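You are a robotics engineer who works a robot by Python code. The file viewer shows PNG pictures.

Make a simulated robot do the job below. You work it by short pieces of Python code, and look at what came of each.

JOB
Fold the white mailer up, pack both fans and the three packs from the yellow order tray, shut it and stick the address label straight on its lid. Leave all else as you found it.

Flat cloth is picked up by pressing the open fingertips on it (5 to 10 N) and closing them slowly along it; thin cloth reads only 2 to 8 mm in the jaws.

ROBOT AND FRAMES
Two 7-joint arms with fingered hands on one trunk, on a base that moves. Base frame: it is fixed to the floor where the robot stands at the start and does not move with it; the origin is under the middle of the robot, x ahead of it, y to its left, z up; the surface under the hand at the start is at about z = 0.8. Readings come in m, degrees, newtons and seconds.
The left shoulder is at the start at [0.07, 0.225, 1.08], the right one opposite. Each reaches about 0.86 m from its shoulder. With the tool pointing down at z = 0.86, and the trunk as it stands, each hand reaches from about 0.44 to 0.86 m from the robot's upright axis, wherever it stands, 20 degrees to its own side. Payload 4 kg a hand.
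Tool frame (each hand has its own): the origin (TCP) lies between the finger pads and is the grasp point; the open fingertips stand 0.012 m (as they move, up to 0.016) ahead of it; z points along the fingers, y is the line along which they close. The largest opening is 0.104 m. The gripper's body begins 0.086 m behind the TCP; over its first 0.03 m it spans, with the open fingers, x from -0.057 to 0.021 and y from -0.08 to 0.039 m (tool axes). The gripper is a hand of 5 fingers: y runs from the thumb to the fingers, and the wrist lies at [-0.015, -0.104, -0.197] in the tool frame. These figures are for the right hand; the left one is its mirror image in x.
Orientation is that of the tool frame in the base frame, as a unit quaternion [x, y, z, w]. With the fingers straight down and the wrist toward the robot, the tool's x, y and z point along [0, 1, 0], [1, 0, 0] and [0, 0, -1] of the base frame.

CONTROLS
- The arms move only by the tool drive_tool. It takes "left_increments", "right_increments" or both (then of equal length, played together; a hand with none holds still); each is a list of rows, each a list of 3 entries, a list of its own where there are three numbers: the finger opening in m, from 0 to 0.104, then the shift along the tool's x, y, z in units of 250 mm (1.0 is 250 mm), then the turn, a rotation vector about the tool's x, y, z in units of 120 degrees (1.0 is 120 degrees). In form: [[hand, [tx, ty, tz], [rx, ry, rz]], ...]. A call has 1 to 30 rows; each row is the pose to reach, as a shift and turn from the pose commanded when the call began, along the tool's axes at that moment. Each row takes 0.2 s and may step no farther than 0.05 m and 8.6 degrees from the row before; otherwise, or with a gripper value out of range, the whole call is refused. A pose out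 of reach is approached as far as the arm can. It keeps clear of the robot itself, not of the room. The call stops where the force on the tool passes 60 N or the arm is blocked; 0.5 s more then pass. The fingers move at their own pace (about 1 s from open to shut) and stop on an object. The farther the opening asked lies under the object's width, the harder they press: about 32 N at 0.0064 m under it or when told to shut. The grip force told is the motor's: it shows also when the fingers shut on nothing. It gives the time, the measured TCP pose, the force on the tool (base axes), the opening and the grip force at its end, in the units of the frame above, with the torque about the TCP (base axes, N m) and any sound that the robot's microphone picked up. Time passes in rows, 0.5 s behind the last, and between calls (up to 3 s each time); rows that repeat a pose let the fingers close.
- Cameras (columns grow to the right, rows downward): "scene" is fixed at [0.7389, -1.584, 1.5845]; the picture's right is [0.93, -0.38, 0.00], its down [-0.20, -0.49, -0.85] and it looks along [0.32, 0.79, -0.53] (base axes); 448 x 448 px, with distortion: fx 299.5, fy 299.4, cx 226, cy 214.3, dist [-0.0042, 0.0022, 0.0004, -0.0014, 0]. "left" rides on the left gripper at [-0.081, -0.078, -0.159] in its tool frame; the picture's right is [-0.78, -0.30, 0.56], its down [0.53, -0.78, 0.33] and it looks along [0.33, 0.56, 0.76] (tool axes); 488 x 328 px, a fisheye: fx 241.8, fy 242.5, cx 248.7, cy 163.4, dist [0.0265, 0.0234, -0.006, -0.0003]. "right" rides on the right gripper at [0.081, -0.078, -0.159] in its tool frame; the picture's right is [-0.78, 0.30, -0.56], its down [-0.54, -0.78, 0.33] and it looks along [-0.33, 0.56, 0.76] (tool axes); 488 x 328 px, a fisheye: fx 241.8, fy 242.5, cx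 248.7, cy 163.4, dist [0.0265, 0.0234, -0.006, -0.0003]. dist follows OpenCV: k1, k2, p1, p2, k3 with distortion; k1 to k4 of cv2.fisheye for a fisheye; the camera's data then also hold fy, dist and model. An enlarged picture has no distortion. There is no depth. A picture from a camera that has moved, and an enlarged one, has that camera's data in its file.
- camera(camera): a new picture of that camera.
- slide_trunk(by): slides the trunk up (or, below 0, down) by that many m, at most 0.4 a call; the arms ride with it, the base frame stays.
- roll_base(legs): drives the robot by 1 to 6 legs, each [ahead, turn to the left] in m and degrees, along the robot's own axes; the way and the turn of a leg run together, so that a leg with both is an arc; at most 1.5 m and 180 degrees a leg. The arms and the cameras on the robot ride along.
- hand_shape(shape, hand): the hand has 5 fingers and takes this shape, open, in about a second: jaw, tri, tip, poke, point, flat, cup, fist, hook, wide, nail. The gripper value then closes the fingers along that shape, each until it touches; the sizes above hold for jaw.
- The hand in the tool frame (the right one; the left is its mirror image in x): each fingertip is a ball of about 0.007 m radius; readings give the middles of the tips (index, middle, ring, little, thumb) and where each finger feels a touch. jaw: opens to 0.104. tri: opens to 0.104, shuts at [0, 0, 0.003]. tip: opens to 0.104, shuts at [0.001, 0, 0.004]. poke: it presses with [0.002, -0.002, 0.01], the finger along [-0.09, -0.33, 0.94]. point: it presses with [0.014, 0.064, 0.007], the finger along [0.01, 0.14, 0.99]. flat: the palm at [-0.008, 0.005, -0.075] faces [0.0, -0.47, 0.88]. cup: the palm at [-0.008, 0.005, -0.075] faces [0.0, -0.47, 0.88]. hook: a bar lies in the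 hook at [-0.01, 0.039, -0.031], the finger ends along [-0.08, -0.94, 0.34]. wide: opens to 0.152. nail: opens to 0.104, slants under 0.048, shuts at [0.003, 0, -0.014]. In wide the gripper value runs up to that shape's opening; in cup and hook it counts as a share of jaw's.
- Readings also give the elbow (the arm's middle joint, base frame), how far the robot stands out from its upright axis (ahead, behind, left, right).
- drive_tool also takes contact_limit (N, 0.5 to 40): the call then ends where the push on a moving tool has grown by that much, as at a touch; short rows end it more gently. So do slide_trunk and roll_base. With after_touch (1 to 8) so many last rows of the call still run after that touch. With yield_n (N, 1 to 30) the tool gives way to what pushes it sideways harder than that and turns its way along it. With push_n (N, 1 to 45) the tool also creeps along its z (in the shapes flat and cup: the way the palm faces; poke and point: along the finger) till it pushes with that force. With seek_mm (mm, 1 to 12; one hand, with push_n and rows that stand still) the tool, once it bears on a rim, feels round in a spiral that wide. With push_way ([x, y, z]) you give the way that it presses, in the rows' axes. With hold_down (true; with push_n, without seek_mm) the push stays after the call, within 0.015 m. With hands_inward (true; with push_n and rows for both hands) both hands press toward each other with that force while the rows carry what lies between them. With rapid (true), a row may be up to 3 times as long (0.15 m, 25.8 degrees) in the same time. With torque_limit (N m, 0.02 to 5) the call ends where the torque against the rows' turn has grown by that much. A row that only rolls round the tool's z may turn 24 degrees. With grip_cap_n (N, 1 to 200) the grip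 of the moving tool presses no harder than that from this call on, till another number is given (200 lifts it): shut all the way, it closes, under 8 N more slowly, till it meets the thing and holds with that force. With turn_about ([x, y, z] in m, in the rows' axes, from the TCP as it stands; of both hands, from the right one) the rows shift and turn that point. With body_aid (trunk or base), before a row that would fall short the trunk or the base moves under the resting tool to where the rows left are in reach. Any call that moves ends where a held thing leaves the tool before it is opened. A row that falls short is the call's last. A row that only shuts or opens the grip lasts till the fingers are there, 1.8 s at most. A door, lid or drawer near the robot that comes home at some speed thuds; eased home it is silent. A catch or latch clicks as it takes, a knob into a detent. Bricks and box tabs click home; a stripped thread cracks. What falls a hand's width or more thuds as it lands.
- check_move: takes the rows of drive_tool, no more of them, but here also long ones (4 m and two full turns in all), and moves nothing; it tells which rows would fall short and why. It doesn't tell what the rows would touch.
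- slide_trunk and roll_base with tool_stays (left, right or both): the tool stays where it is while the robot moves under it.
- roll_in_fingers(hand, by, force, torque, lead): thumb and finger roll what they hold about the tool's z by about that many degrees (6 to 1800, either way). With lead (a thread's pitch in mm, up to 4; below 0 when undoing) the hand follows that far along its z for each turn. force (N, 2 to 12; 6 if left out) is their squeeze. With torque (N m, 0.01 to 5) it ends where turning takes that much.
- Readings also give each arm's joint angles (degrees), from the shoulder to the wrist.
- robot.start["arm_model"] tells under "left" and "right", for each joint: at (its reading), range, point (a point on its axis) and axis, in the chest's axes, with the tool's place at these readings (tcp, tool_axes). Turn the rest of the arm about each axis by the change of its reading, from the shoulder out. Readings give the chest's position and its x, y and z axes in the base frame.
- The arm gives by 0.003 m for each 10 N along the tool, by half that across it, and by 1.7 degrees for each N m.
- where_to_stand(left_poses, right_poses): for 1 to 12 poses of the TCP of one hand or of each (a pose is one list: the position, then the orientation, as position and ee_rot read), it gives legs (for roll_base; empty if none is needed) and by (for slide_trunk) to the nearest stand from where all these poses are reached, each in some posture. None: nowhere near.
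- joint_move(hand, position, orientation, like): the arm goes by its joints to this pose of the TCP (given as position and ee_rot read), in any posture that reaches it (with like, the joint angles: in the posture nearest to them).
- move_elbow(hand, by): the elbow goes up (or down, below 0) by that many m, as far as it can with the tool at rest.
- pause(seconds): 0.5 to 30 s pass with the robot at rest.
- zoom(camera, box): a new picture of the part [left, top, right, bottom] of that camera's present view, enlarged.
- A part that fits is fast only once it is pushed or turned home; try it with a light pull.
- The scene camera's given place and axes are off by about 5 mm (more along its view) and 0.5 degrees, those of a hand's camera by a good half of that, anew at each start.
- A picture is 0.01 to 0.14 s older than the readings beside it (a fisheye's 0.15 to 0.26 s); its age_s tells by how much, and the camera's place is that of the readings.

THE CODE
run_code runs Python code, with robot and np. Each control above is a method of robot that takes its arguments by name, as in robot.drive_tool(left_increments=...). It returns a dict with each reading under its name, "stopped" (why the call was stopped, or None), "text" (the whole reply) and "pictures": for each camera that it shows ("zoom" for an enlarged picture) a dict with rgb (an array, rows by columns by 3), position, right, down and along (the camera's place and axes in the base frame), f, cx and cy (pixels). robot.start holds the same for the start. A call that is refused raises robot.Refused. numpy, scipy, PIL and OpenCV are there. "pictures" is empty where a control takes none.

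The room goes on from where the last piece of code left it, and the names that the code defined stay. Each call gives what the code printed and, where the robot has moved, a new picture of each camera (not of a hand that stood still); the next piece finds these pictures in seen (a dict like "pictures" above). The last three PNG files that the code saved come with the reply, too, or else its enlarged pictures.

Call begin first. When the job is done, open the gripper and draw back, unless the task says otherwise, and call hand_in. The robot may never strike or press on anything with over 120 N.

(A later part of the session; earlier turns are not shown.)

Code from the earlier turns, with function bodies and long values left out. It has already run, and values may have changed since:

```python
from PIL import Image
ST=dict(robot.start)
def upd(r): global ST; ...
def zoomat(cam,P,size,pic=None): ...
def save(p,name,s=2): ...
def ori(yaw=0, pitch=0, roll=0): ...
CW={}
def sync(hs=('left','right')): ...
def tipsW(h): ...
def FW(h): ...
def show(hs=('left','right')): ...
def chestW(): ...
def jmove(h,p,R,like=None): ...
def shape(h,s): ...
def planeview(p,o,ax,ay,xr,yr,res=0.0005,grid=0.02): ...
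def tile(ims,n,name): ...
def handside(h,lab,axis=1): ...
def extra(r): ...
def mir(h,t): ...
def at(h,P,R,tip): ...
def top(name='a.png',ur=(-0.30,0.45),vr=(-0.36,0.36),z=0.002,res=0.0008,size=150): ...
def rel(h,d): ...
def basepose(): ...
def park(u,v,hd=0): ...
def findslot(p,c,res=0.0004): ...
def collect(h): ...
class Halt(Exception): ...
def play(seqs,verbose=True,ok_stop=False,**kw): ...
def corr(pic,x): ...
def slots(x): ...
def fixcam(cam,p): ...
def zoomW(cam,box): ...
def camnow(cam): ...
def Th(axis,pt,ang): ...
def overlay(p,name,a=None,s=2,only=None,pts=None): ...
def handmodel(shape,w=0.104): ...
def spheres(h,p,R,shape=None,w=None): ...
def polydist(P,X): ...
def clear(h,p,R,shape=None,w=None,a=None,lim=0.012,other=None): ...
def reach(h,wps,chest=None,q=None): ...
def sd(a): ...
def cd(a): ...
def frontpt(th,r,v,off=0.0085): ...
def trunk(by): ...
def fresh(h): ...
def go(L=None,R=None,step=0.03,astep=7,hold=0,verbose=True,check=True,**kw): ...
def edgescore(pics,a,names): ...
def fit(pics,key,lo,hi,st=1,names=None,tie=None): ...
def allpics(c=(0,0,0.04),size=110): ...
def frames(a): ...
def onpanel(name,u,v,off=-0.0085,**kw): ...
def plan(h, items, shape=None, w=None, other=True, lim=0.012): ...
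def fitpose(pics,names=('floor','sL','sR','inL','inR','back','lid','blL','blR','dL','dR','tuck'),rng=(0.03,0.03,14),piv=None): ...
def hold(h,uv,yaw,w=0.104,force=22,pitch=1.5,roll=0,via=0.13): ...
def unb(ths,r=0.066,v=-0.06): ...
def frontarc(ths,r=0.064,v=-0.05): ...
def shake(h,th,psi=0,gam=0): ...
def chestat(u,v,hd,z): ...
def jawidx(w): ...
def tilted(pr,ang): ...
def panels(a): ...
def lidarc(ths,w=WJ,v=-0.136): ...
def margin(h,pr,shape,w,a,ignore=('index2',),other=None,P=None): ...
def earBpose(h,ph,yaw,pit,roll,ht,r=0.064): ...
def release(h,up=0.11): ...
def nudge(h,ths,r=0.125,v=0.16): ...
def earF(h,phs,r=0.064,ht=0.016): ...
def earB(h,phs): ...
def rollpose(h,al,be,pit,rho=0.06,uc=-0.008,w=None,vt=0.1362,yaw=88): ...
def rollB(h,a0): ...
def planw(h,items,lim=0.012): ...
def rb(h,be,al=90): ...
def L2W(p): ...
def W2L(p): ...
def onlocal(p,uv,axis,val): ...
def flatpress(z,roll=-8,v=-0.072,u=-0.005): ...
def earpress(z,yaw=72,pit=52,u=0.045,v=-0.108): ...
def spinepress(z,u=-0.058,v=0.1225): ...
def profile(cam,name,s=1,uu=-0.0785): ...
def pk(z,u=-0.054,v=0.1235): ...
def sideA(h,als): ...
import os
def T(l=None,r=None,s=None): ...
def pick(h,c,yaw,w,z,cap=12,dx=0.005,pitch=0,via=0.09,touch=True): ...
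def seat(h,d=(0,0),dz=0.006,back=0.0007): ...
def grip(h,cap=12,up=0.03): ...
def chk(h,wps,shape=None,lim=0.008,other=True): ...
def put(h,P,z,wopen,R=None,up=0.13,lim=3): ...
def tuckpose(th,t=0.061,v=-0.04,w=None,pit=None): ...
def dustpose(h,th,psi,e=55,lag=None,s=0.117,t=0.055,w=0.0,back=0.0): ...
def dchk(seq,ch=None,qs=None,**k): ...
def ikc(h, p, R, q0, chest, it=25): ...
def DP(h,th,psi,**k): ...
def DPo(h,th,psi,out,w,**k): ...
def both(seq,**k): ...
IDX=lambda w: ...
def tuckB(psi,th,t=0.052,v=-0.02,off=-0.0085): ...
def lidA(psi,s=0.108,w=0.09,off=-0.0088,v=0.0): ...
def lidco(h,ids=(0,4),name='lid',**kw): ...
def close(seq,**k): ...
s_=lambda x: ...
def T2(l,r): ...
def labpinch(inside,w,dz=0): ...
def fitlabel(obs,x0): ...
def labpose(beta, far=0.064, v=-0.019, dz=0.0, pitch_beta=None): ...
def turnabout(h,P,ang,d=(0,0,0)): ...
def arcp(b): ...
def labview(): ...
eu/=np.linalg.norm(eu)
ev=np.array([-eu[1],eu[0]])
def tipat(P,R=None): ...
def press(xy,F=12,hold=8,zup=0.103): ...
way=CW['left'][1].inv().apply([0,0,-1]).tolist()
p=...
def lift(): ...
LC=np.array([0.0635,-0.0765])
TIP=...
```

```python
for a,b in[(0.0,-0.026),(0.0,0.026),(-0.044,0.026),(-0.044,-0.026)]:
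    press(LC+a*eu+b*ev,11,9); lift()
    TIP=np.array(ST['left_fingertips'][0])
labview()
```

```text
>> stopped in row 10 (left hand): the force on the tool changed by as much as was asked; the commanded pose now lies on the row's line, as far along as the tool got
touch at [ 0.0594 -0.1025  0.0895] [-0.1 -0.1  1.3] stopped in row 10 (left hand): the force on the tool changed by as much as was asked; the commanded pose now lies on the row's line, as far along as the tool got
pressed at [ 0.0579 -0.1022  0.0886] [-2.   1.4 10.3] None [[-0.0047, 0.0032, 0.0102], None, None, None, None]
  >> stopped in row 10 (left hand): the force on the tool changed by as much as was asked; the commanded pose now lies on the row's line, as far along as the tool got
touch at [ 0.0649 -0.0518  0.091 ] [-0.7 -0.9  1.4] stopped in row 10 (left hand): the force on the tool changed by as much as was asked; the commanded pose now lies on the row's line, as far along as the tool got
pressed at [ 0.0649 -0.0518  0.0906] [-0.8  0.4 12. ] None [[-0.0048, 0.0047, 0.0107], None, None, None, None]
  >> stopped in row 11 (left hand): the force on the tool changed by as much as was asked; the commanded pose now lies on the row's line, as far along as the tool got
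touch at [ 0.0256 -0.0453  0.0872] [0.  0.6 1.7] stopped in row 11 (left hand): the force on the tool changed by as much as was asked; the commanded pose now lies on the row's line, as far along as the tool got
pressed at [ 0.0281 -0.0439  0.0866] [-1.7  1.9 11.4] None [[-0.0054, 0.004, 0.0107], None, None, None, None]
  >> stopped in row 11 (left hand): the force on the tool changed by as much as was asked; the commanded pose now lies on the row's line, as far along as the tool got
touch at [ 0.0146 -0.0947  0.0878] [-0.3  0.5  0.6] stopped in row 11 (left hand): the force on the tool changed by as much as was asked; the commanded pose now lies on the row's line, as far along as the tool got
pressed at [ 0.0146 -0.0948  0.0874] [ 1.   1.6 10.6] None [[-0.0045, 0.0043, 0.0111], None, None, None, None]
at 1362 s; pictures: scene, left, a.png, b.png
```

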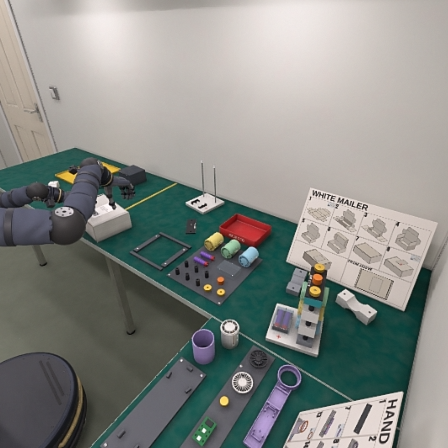

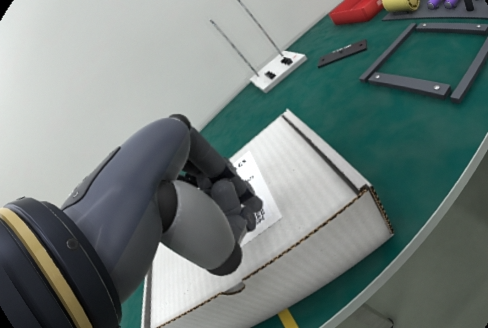

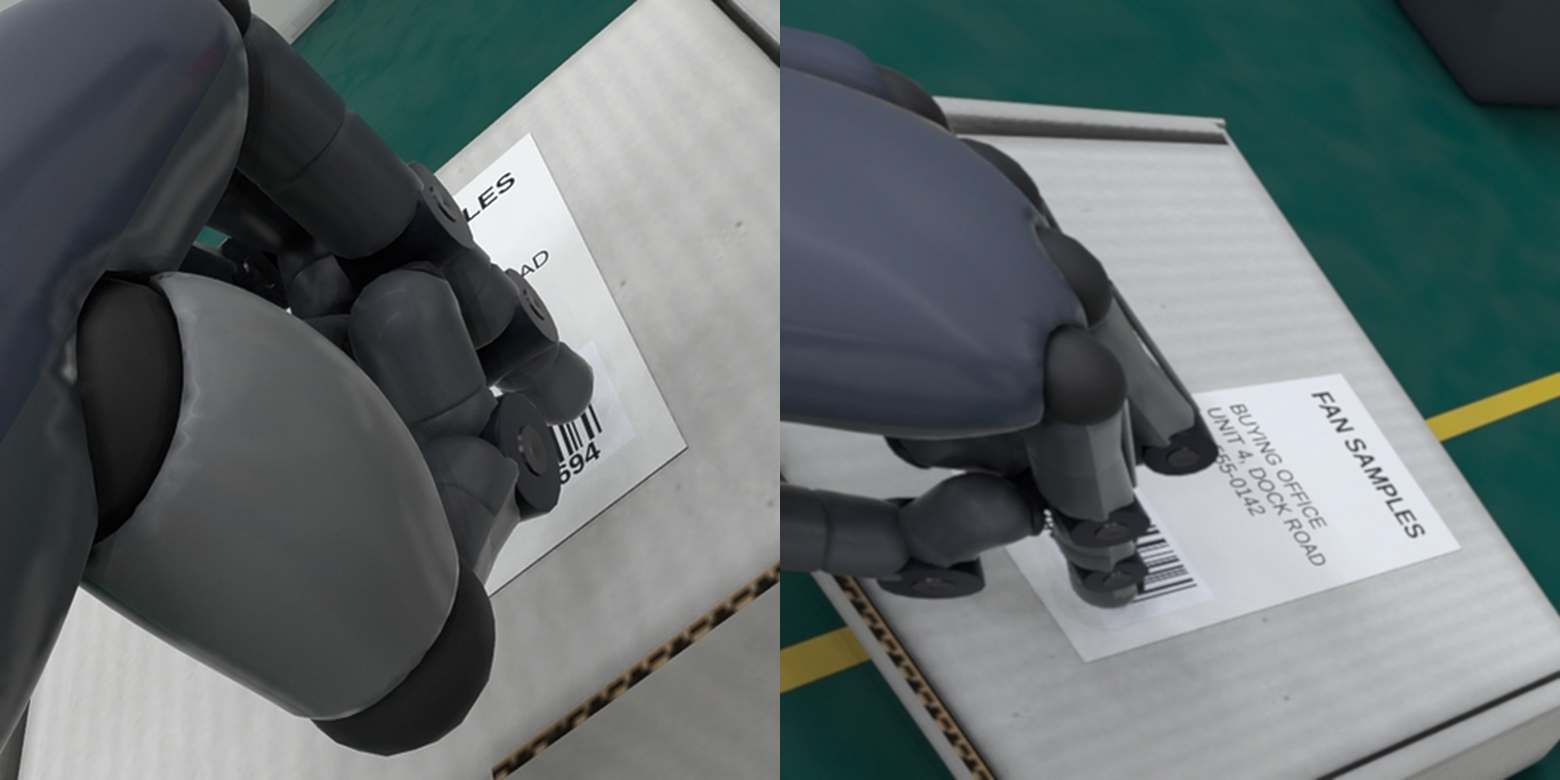

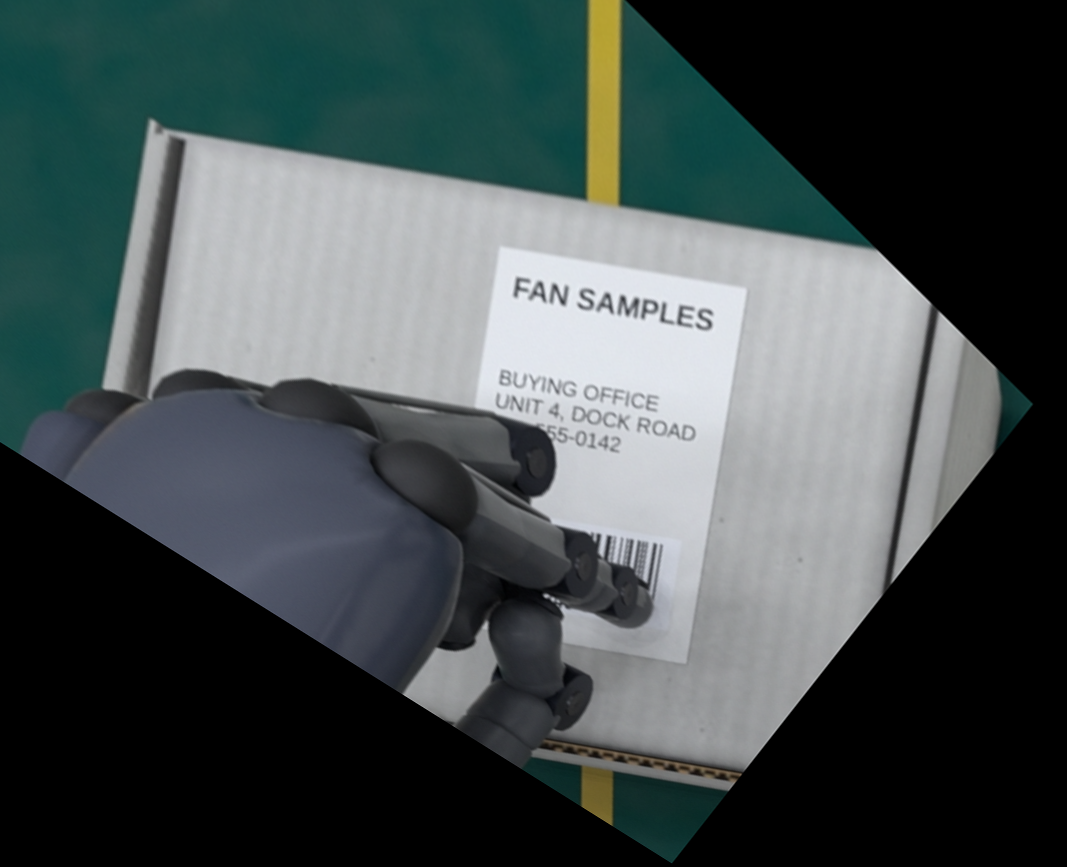

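```python
def stroke(a0,a1,b,F=6,step=0.004):
    press(LC+a0*eu+b*ev,F,4)
    sync('left')
    way=CW['left'][1].inv().apply([0,0,-1]).tolist()
    p=CW['left'][0]; d=np.r_[eu*(a1-a0),0.02*(a1-a0)]
    r=go(L=[(p+d,)],step=step,hold=1,push_n=F,push_way=way,verbose=False,check=False)
    print('stroke end',tipsW('left')[0].round(4),FW('left').round(1),r['stopped'])
    lift()
stroke(0.045,0.025,0.0,6,0.002)
TIP=np.array(ST['left_fingertips'][0])
p=CW['left'][0]
go(L=[(p+[-0.03,0.07,0.01],)],step=0.02)
labview()
```

```text
>> stopped in row 10 (left hand): the force on the tool changed by as much as was asked; the commanded pose now lies on the row's line, as far along as the tool got
touch at [ 0.1102 -0.0819  0.0899] [ 0.1 -0.3 -0.1] stopped in row 10 (left hand): the force on the tool changed by as much as was asked; the commanded pose now lies on the row's line, as far along as the tool got
pressed at [ 0.1106 -0.0819  0.0895] [-0.3 -0.3  4.8] None [[-0.0035, 0.0024, 0.0104], None, None, None, None]
stroke end [ 0.0892 -0.0803  0.087 ] [ 2.5 -0.9  6.6] None
L p [ 0.0594 -0.0078  0.1181] ypr [-19.9  22.1  -0. ] F [ 0.8 -0.4  0. ] w 0.0001 gf 0.0 poke q [22, 40, -31, 105, 18, -49, 32] err [ 0.6 -1.2 -1.1]
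at 1374 s; pictures: scene, left, a.png, b.png
```

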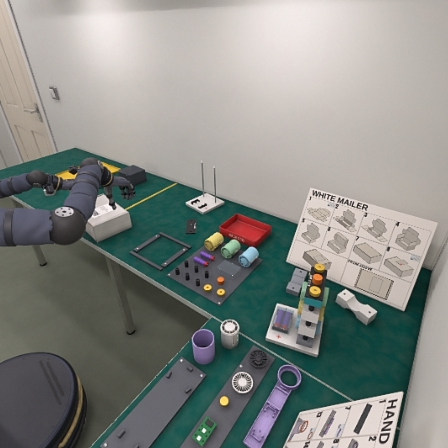

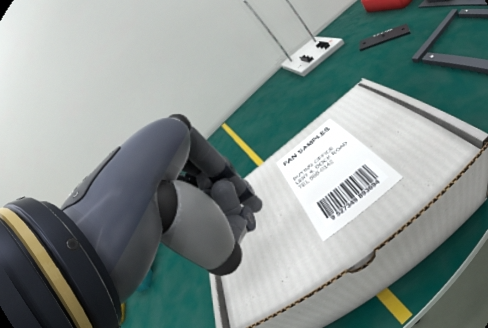

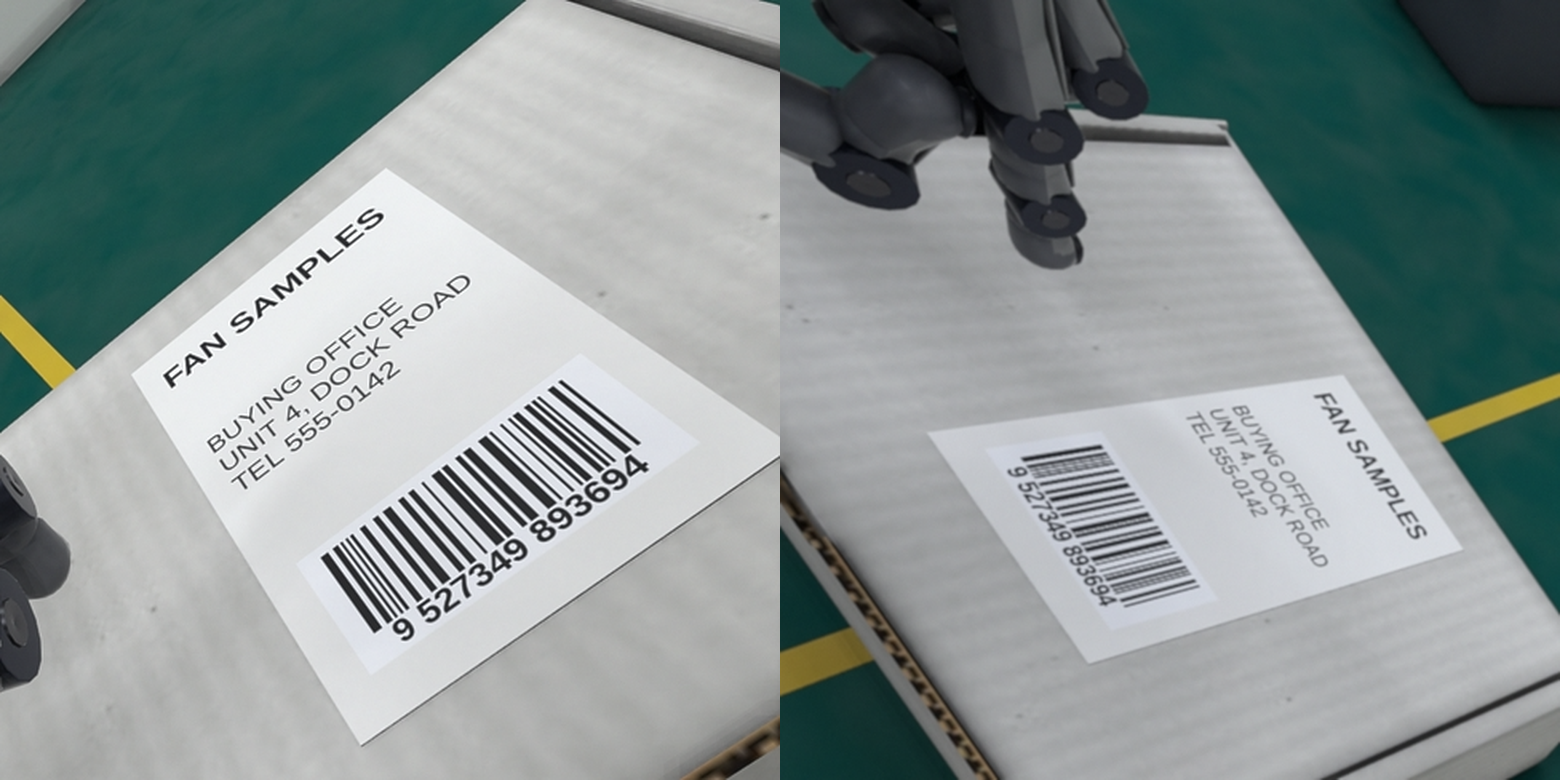

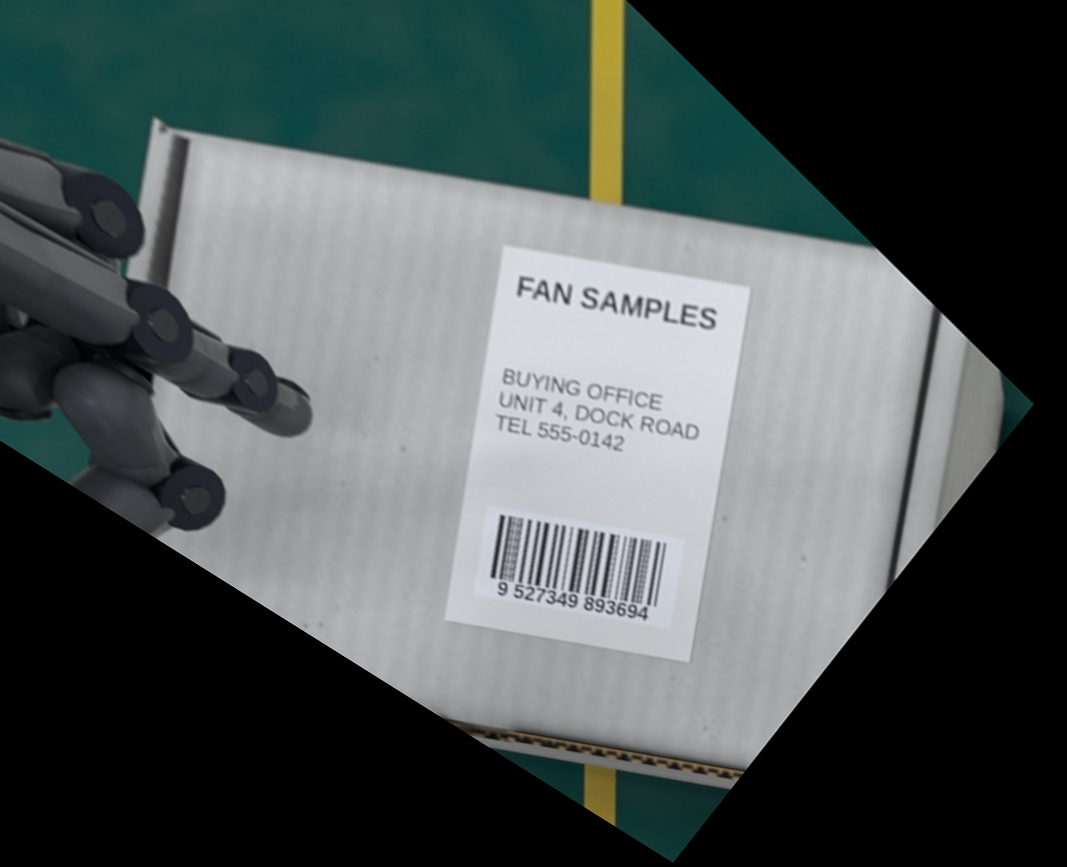

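```python
for b in (0.0,0.026,-0.026):
    stroke(0.048,-0.048,b,7,0.004)
    TIP=np.array(ST['left_fingertips'][0])
p=CW['left'][0]
go(L=[(p+[0,0,0.01],),(np.array([0.05,0.01,0.13]),)],step=0.02)
zl,zr=labview()
```

```text
>> stopped in row 10 (left hand): the force on the tool changed by as much as was asked; the commanded pose now lies on the row's line, as far along as the tool got
touch at [ 0.1108 -0.0856  0.0885] [-0.2  1.2  1.2] stopped in row 10 (left hand): the force on the tool changed by as much as was asked; the commanded pose now lies on the row's line, as far along as the tool got
pressed at [ 0.1106 -0.0846  0.0885] [-2.9  1.1  8. ] None [[-0.0047, 0.0046, 0.0111], None, None, None, None]
stroke end [ 0.0219 -0.0715  0.0852] [ 2.3 -0.3  6.2] None
  >> stopped in row 11 (left hand): the force on the tool changed by as much as was asked; the commanded pose now lies on the row's line, as far along as the tool got
touch at [ 0.1144 -0.0589  0.0897] [ 0.7 -0.2  1.3] stopped in row 11 (left hand): the force on the tool changed by as much as was asked; the commanded pose now lies on the row's line, as far along as the tool got
pressed at [ 0.1137 -0.0569  0.0871] [0.4 0.1 6.5] None [[-0.0039, 0.003, 0.011], None, None, None, None]
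stroke end [ 0.0181 -0.0443  0.0875] [ 0.9 -0.1  5.1] None
  >> stopped in row 10 (left hand): the force on the tool changed by as much as was asked; the commanded pose now lies on the row's line, as far along as the tool got
touch at [ 0.1064 -0.1103  0.0891] [-0.1 -0.2  1.5] stopped in row 10 (left hand): the force on the tool changed by as much as was asked; the commanded pose now lies on the row's line, as far along as the tool got
pressed at [ 0.105  -0.1107  0.0888] [-1.2  1.   6. ] None [[-0.0035, 0.0036, 0.0098], None, None, None, None]
stroke end [ 0.0153 -0.0983  0.0865] [ 2.3 -0.3  7.7] None
L p [0.0517 0.009  0.1284] ypr [-20.3  22.1   0. ] F [-0.3  0.2 -0.1] w 0.0001 gf 0.1 poke q [18, 39, -24, 108, 22, -51, 26] err [ 1.7 -1.  -1.6]
at 1416 s; pictures: scene, left, a.png, b.png
```

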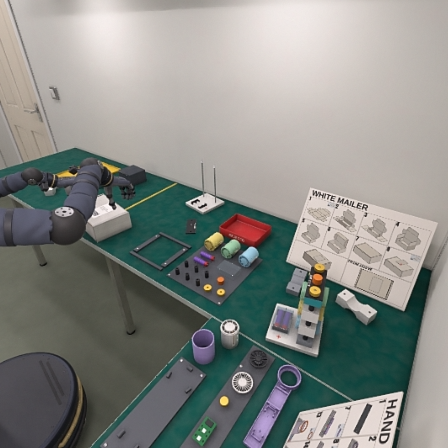

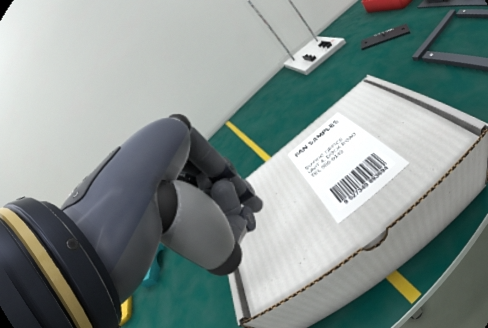

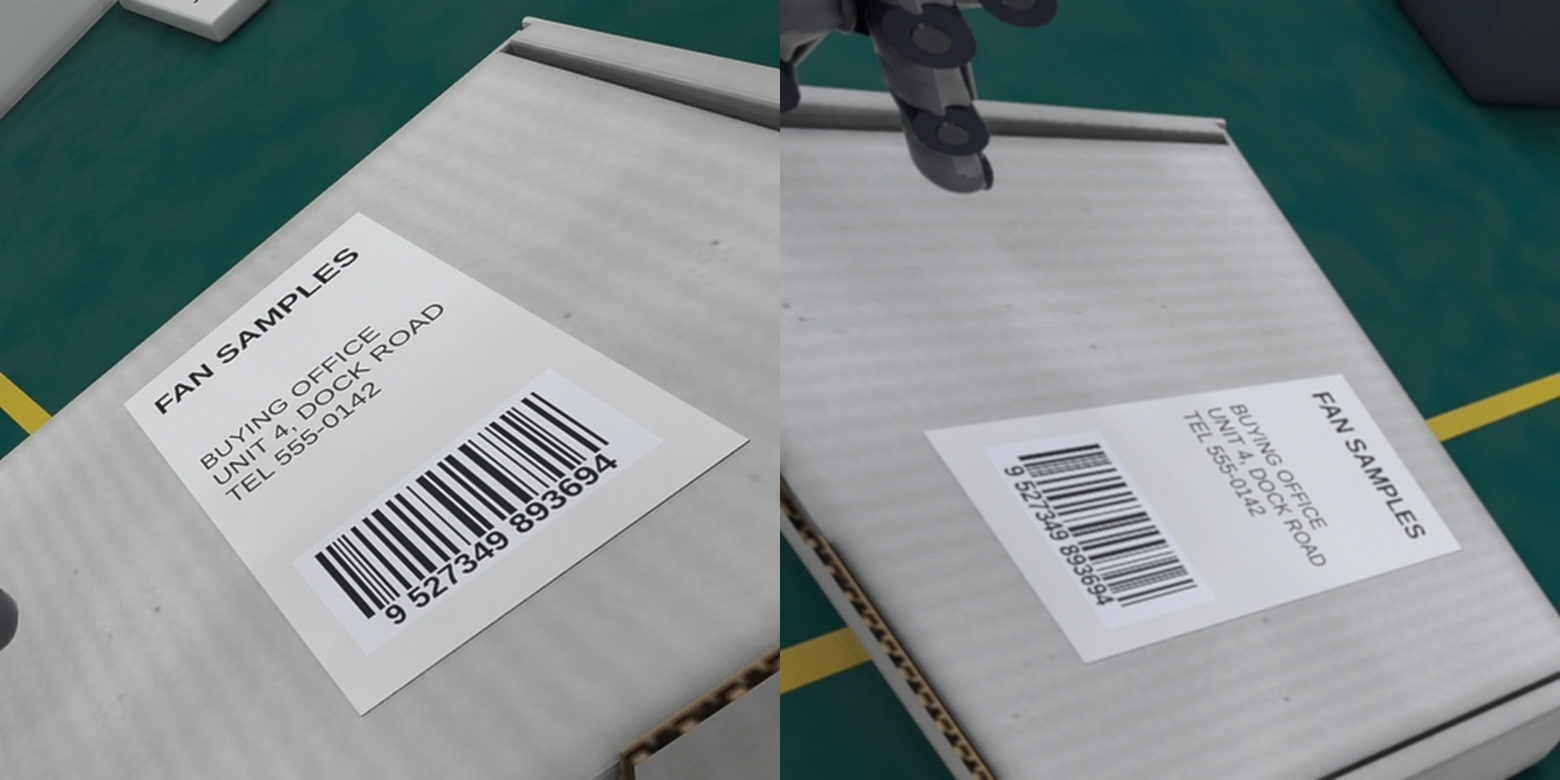

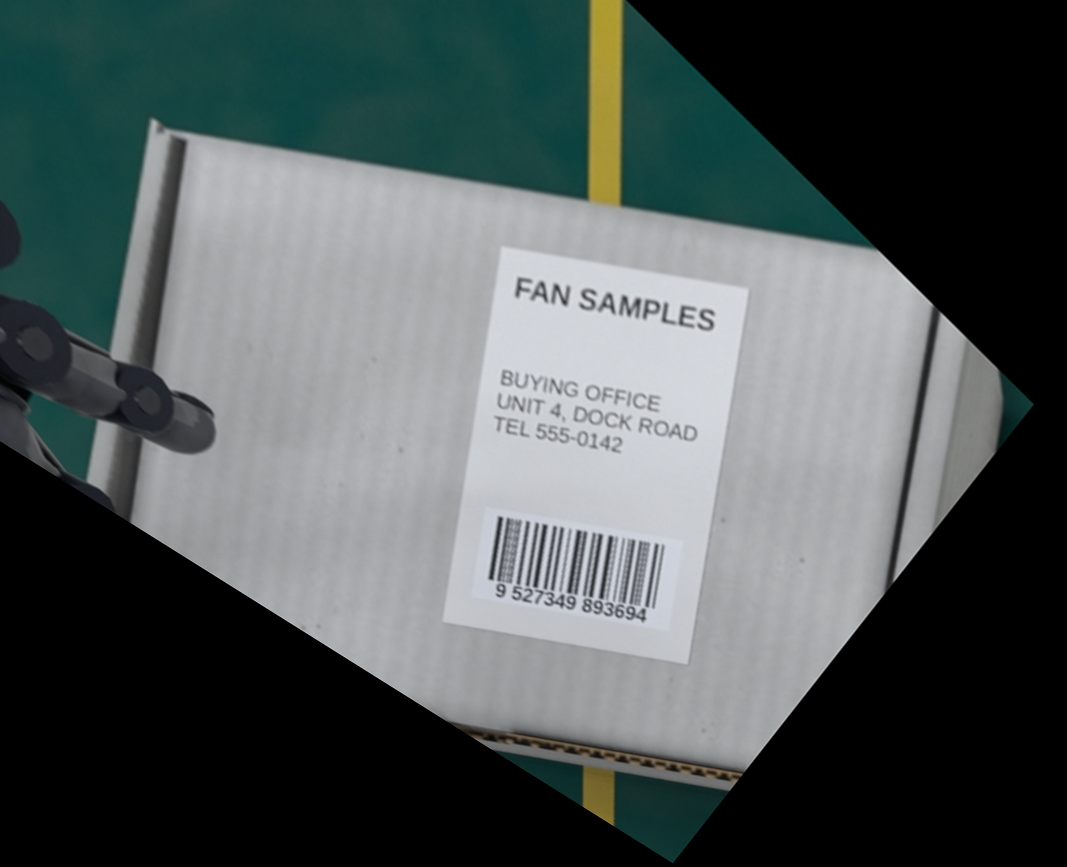

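```python
sync()
wl=[(np.array([0.06,0.08,0.20]),ori(-5,25,0),0.0)]
n=chk('left',wl,'poke'); print(n)
if n==0:
    go(L=wl,step=0.025)
    shape('left','jaw'); sync('left')
    go(L=[(None,None,0.09)],R=[(None,None,0.09)],hold=4)
    zs=robot.zoom(camera='scene',box=[30,130,200,300])['pictures']['zoom']
    Image.fromarray(zs['rgb']).resize((900,900),Image.LANCZOS).save('a.png')
    s0=robot.start['pictures']['scene']['rgb']; s1=robot.camera(camera='scene')['pictures']['scene']['rgb']
    Image.fromarray(np.hstack([s0,s1])).resize((1792,896),Image.LANCZOS).save('b.png')
```

```text
0
L p [0.0573 0.0826 0.2013] ypr [-4.9 24.9 -0.1] F [-1.1 -0.   1.1] w 0.0001 gf 0.1 poke q [18, 42, -14, 116, 16, -64, 36] err [-2.7  2.6  1.3]
L p [0.0574 0.0823 0.201 ] ypr [-4.9 24.9 -0.1] F [-0.4 -0.1 -0.1] w 0.094 gf 0.1 jaw q [18, 42, -14, 116, 16, -64, 36] err [-0.1  0.1  0. ]
R p [ 0.0406 -0.2689  0.2004] ypr [18.   3.1 -0.1] F [ 0.1  0.  -0.3] w 0.0905 gf 0.0 jaw q [75, 27, -77, 87, 55, -61, 34] err [-0.1  0.3  0. ]
at 1420 s; pictures: scene, right, left, a.png, b.png
```

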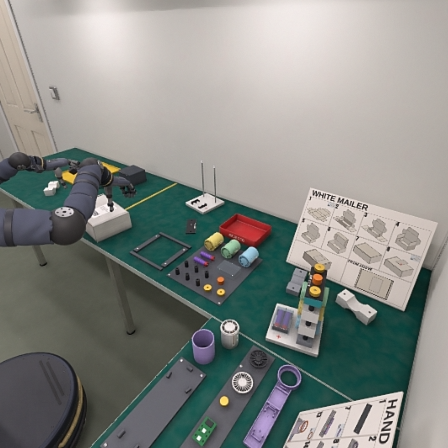

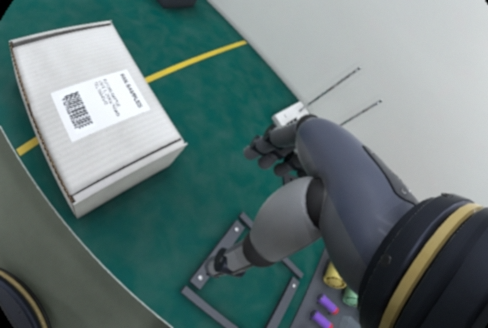

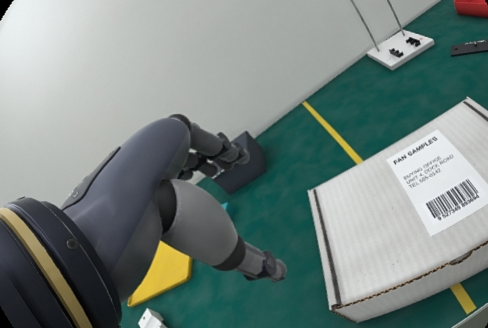

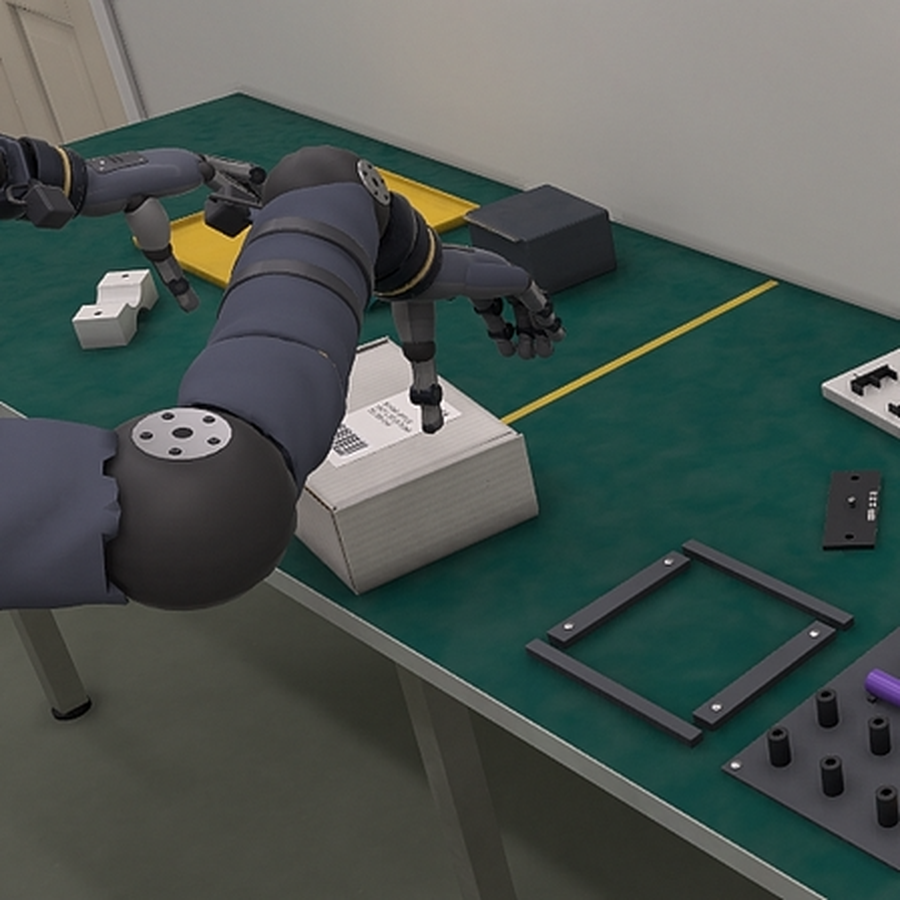

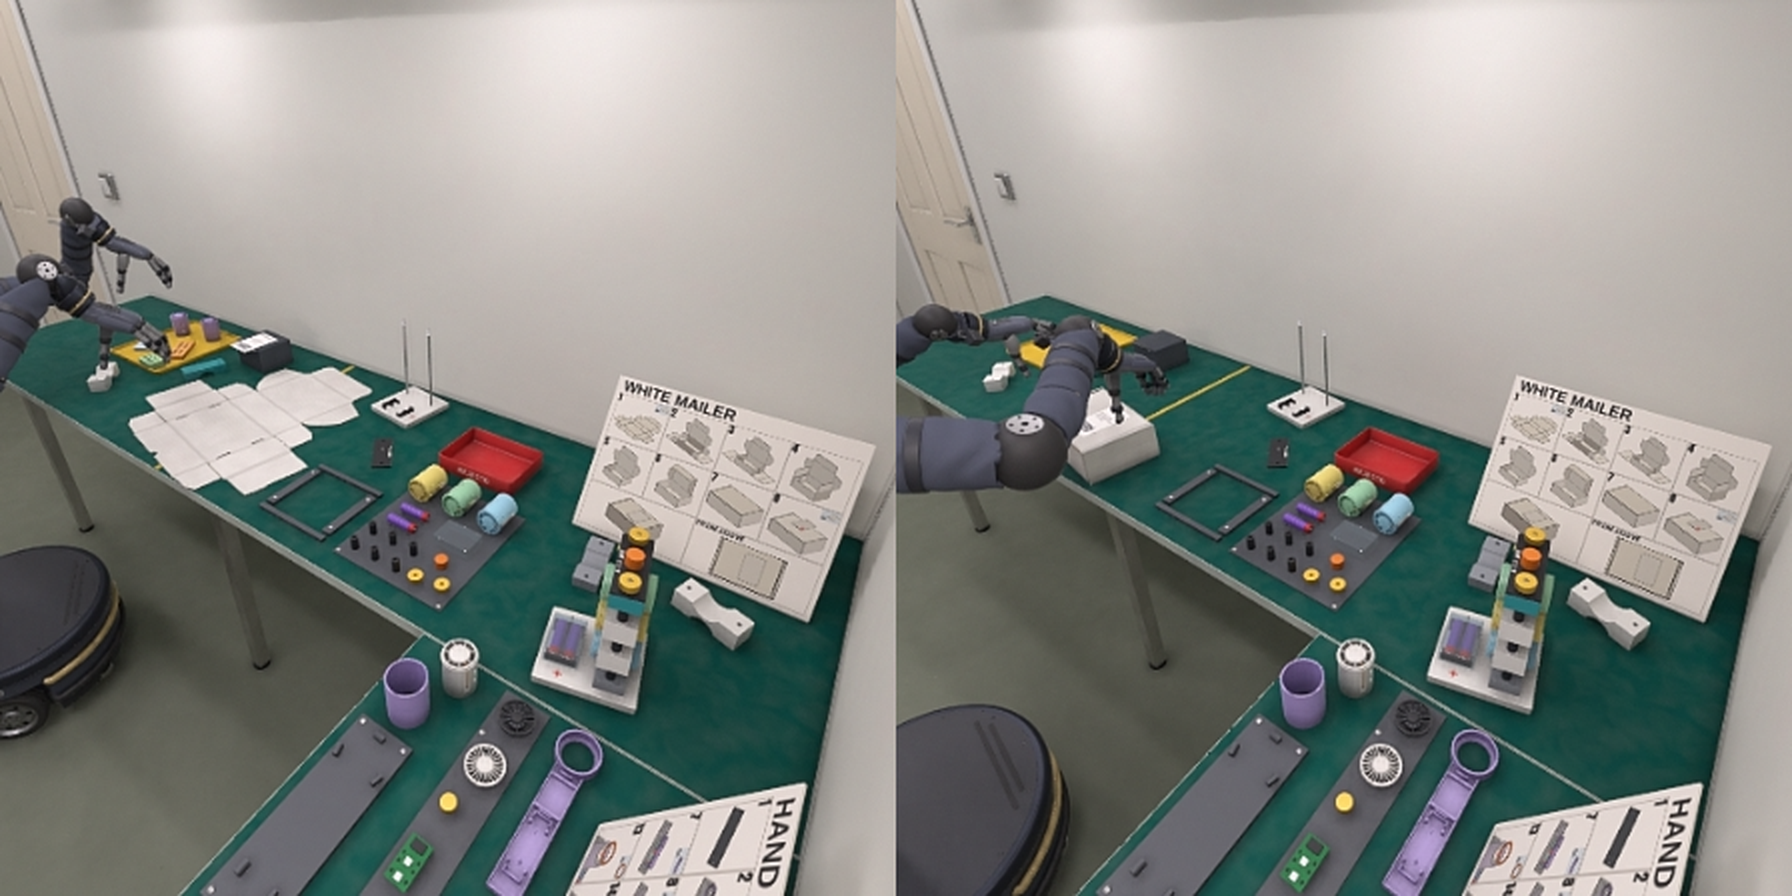

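```python
r=upd(robot.roll_base(legs=[[-0.3,0]])); print(r['stopped']); sync(); show()
z1=robot.zoom(camera='scene',box=[320,220,430,330])['pictures']['zoom']
Image.fromarray(z1['rgb']).resize((900,900),Image.LANCZOS).save('a.png')
z2=robot.zoom(camera='scene',box=[35,135,165,265])['pictures']['zoom']
s0=Image.fromarray(robot.start['pictures']['scene']['rgb']).crop((35,135,165,265)).resize((900,900),Image.LANCZOS)
I=Image.new('RGB',(1800,900)); I.paste(s0,(0,0)); I.paste(Image.fromarray(z2['rgb']).resize((900,900),Image.LANCZOS),(900,0)); I.save('b.png')
```

```text
None
L p [-0.2411  0.1366  0.2005] ypr [-4.8 24.9 -0.1] F [-0.6 -0.2 -0.3] w 0.094 gf 0.2 jaw q [18, 42, -14, 116, 16, -64, 36] err [0. 0. 0.]
R p [-0.2587 -0.2163  0.2012] ypr [18.1  3.3 -0.1] F [ 0.1 -0.1  0.1] w 0.0905 gf 0.1 jaw q [75, 27, -77, 87, 55, -61, 34] err [0. 0. 0.]
at 1422 s; pictures: scene, right, left, a.png, b.png
```

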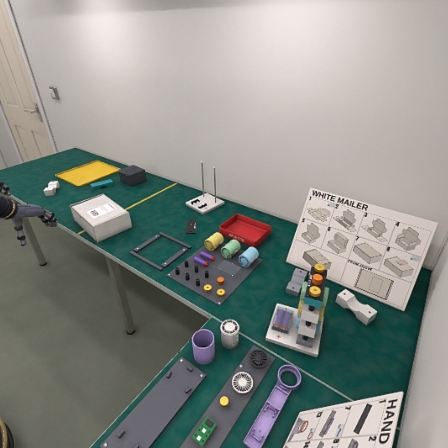

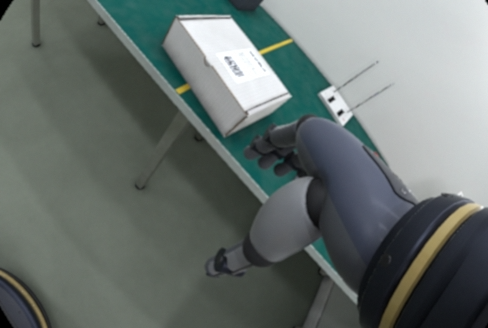

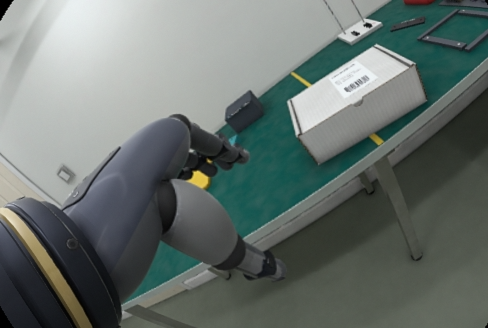

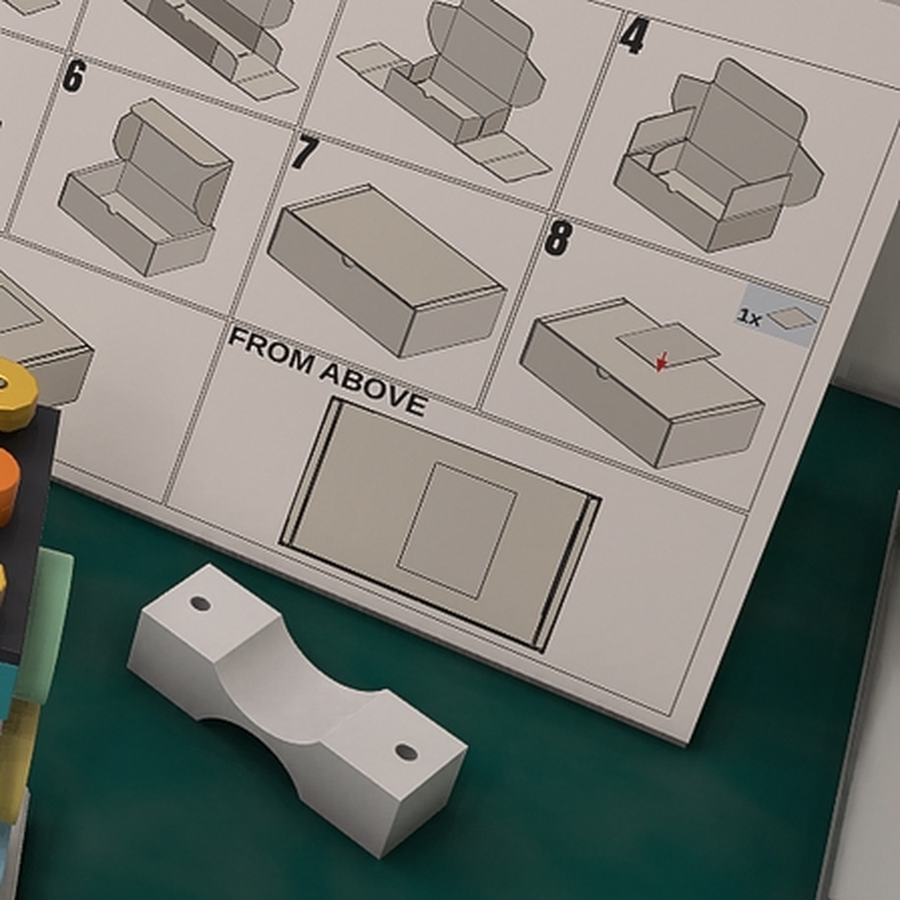

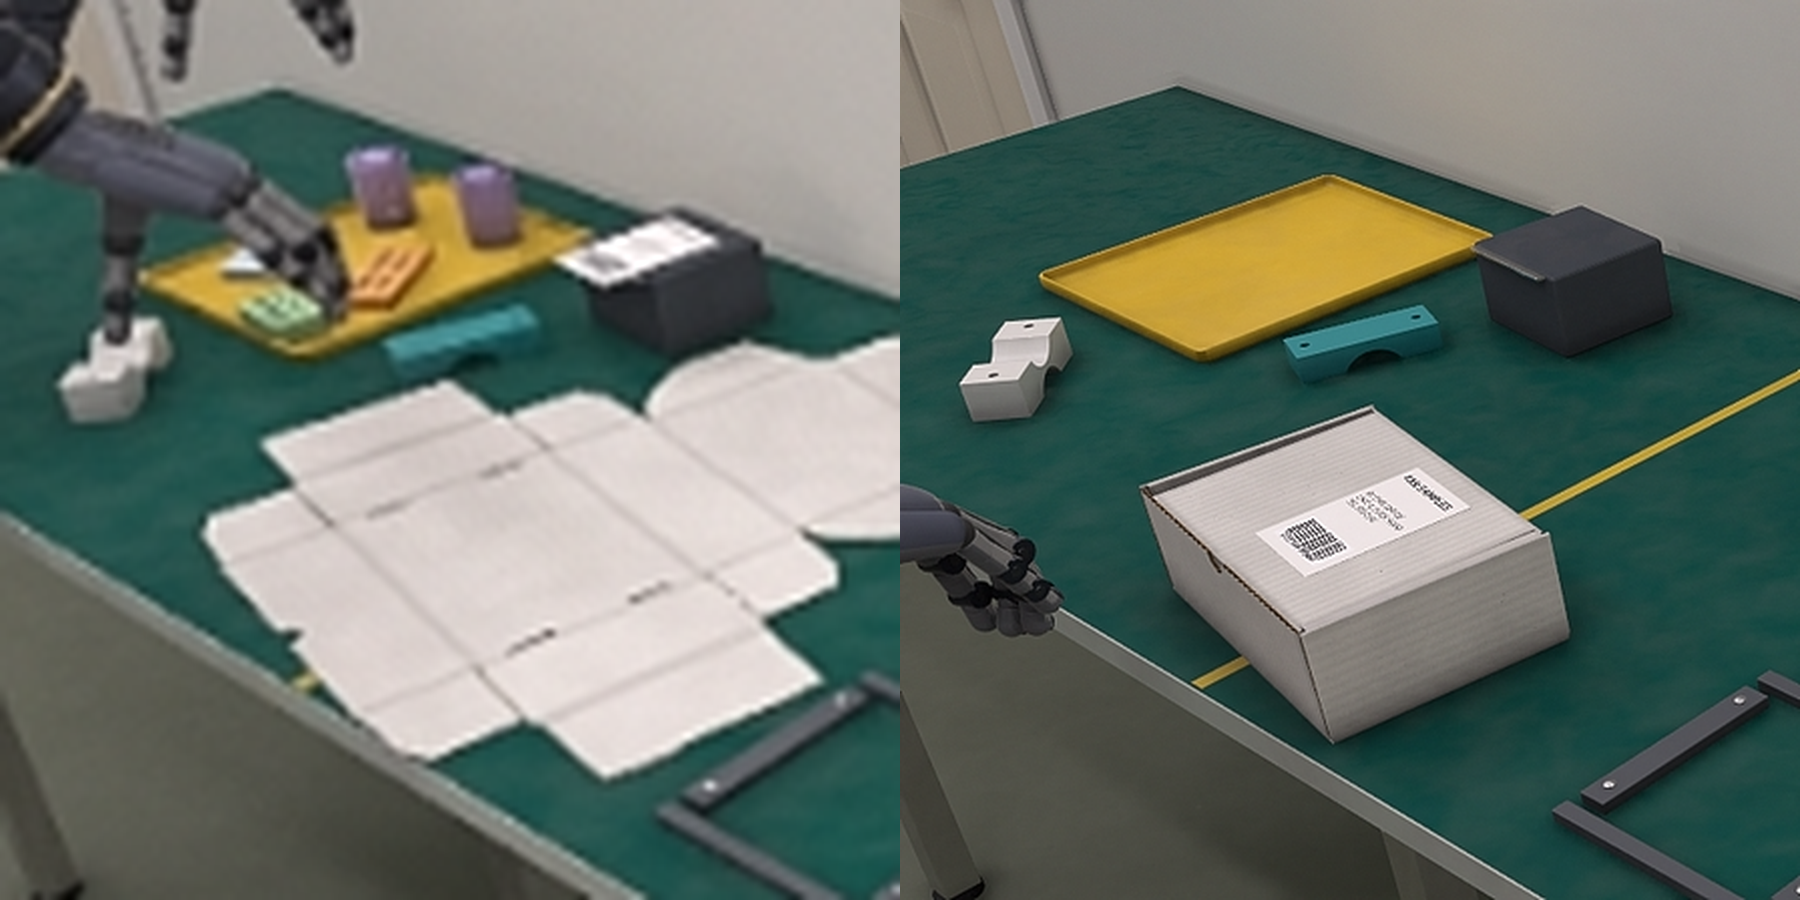

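```python
r=upd(robot.pause(seconds=20))
zl=zoomat('left',L2W([0.0,0.0,0.05]),160); zr=zoomat('right',L2W([0.0,0.0,0.05]),160)
tile([save(z,'t.png',1.6) for z in(zl,zr)],2,'a.png'); os.remove('t.png')
z2=robot.zoom(camera='scene',box=[62,180,142,260])['pictures']['zoom']
Image.fromarray(z2['rgb']).resize((900,900),Image.LANCZOS).save('b.png')
```

```text
at 1442 s; pictures: scene, a.png, b.png
```

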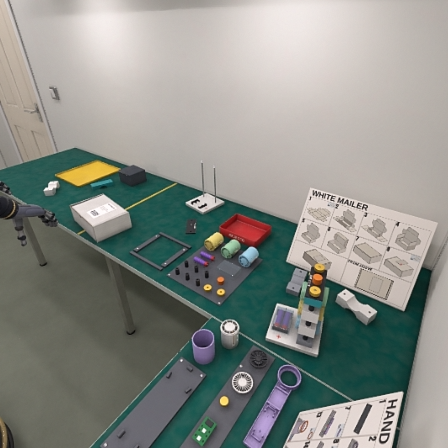

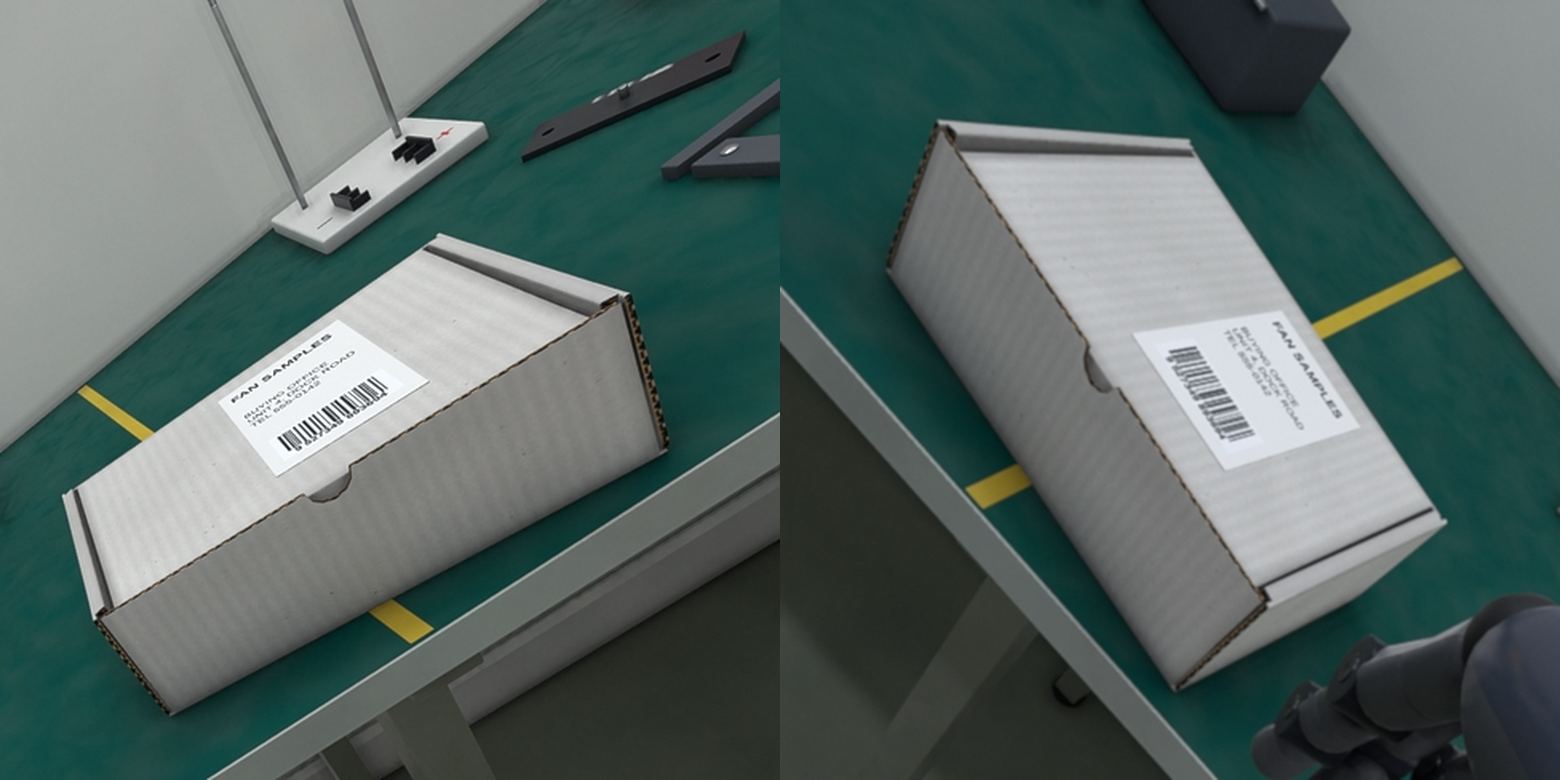

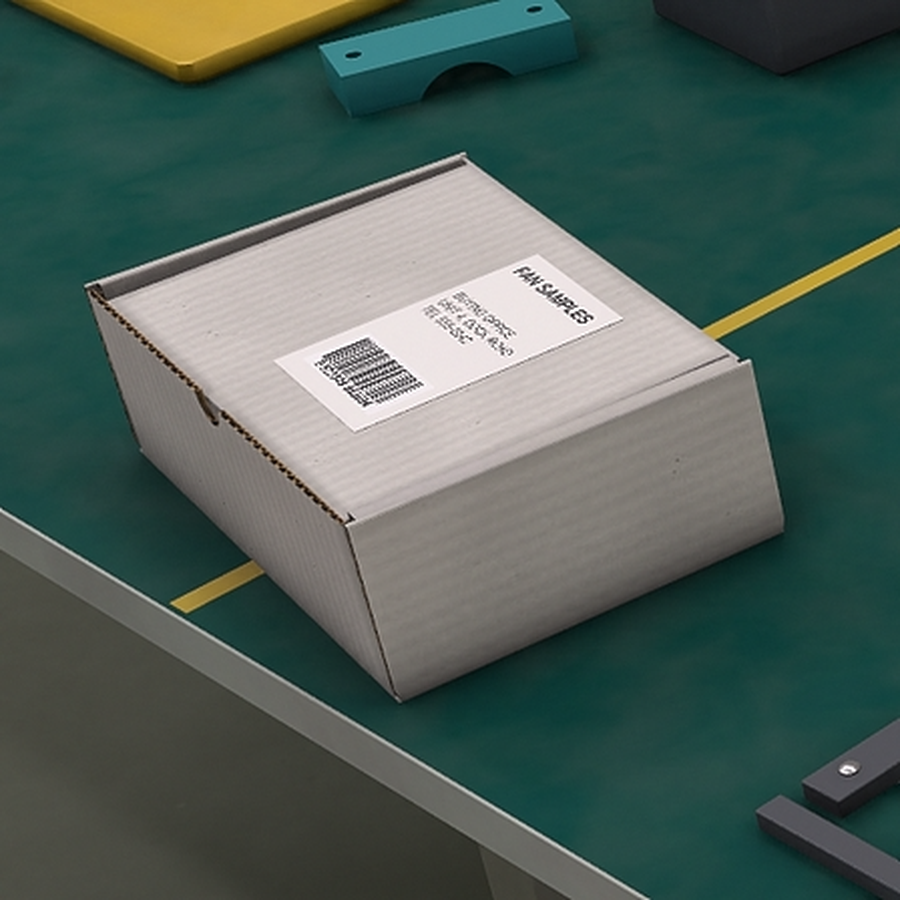

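Request:
hand_in()

```text
Handed in.
```

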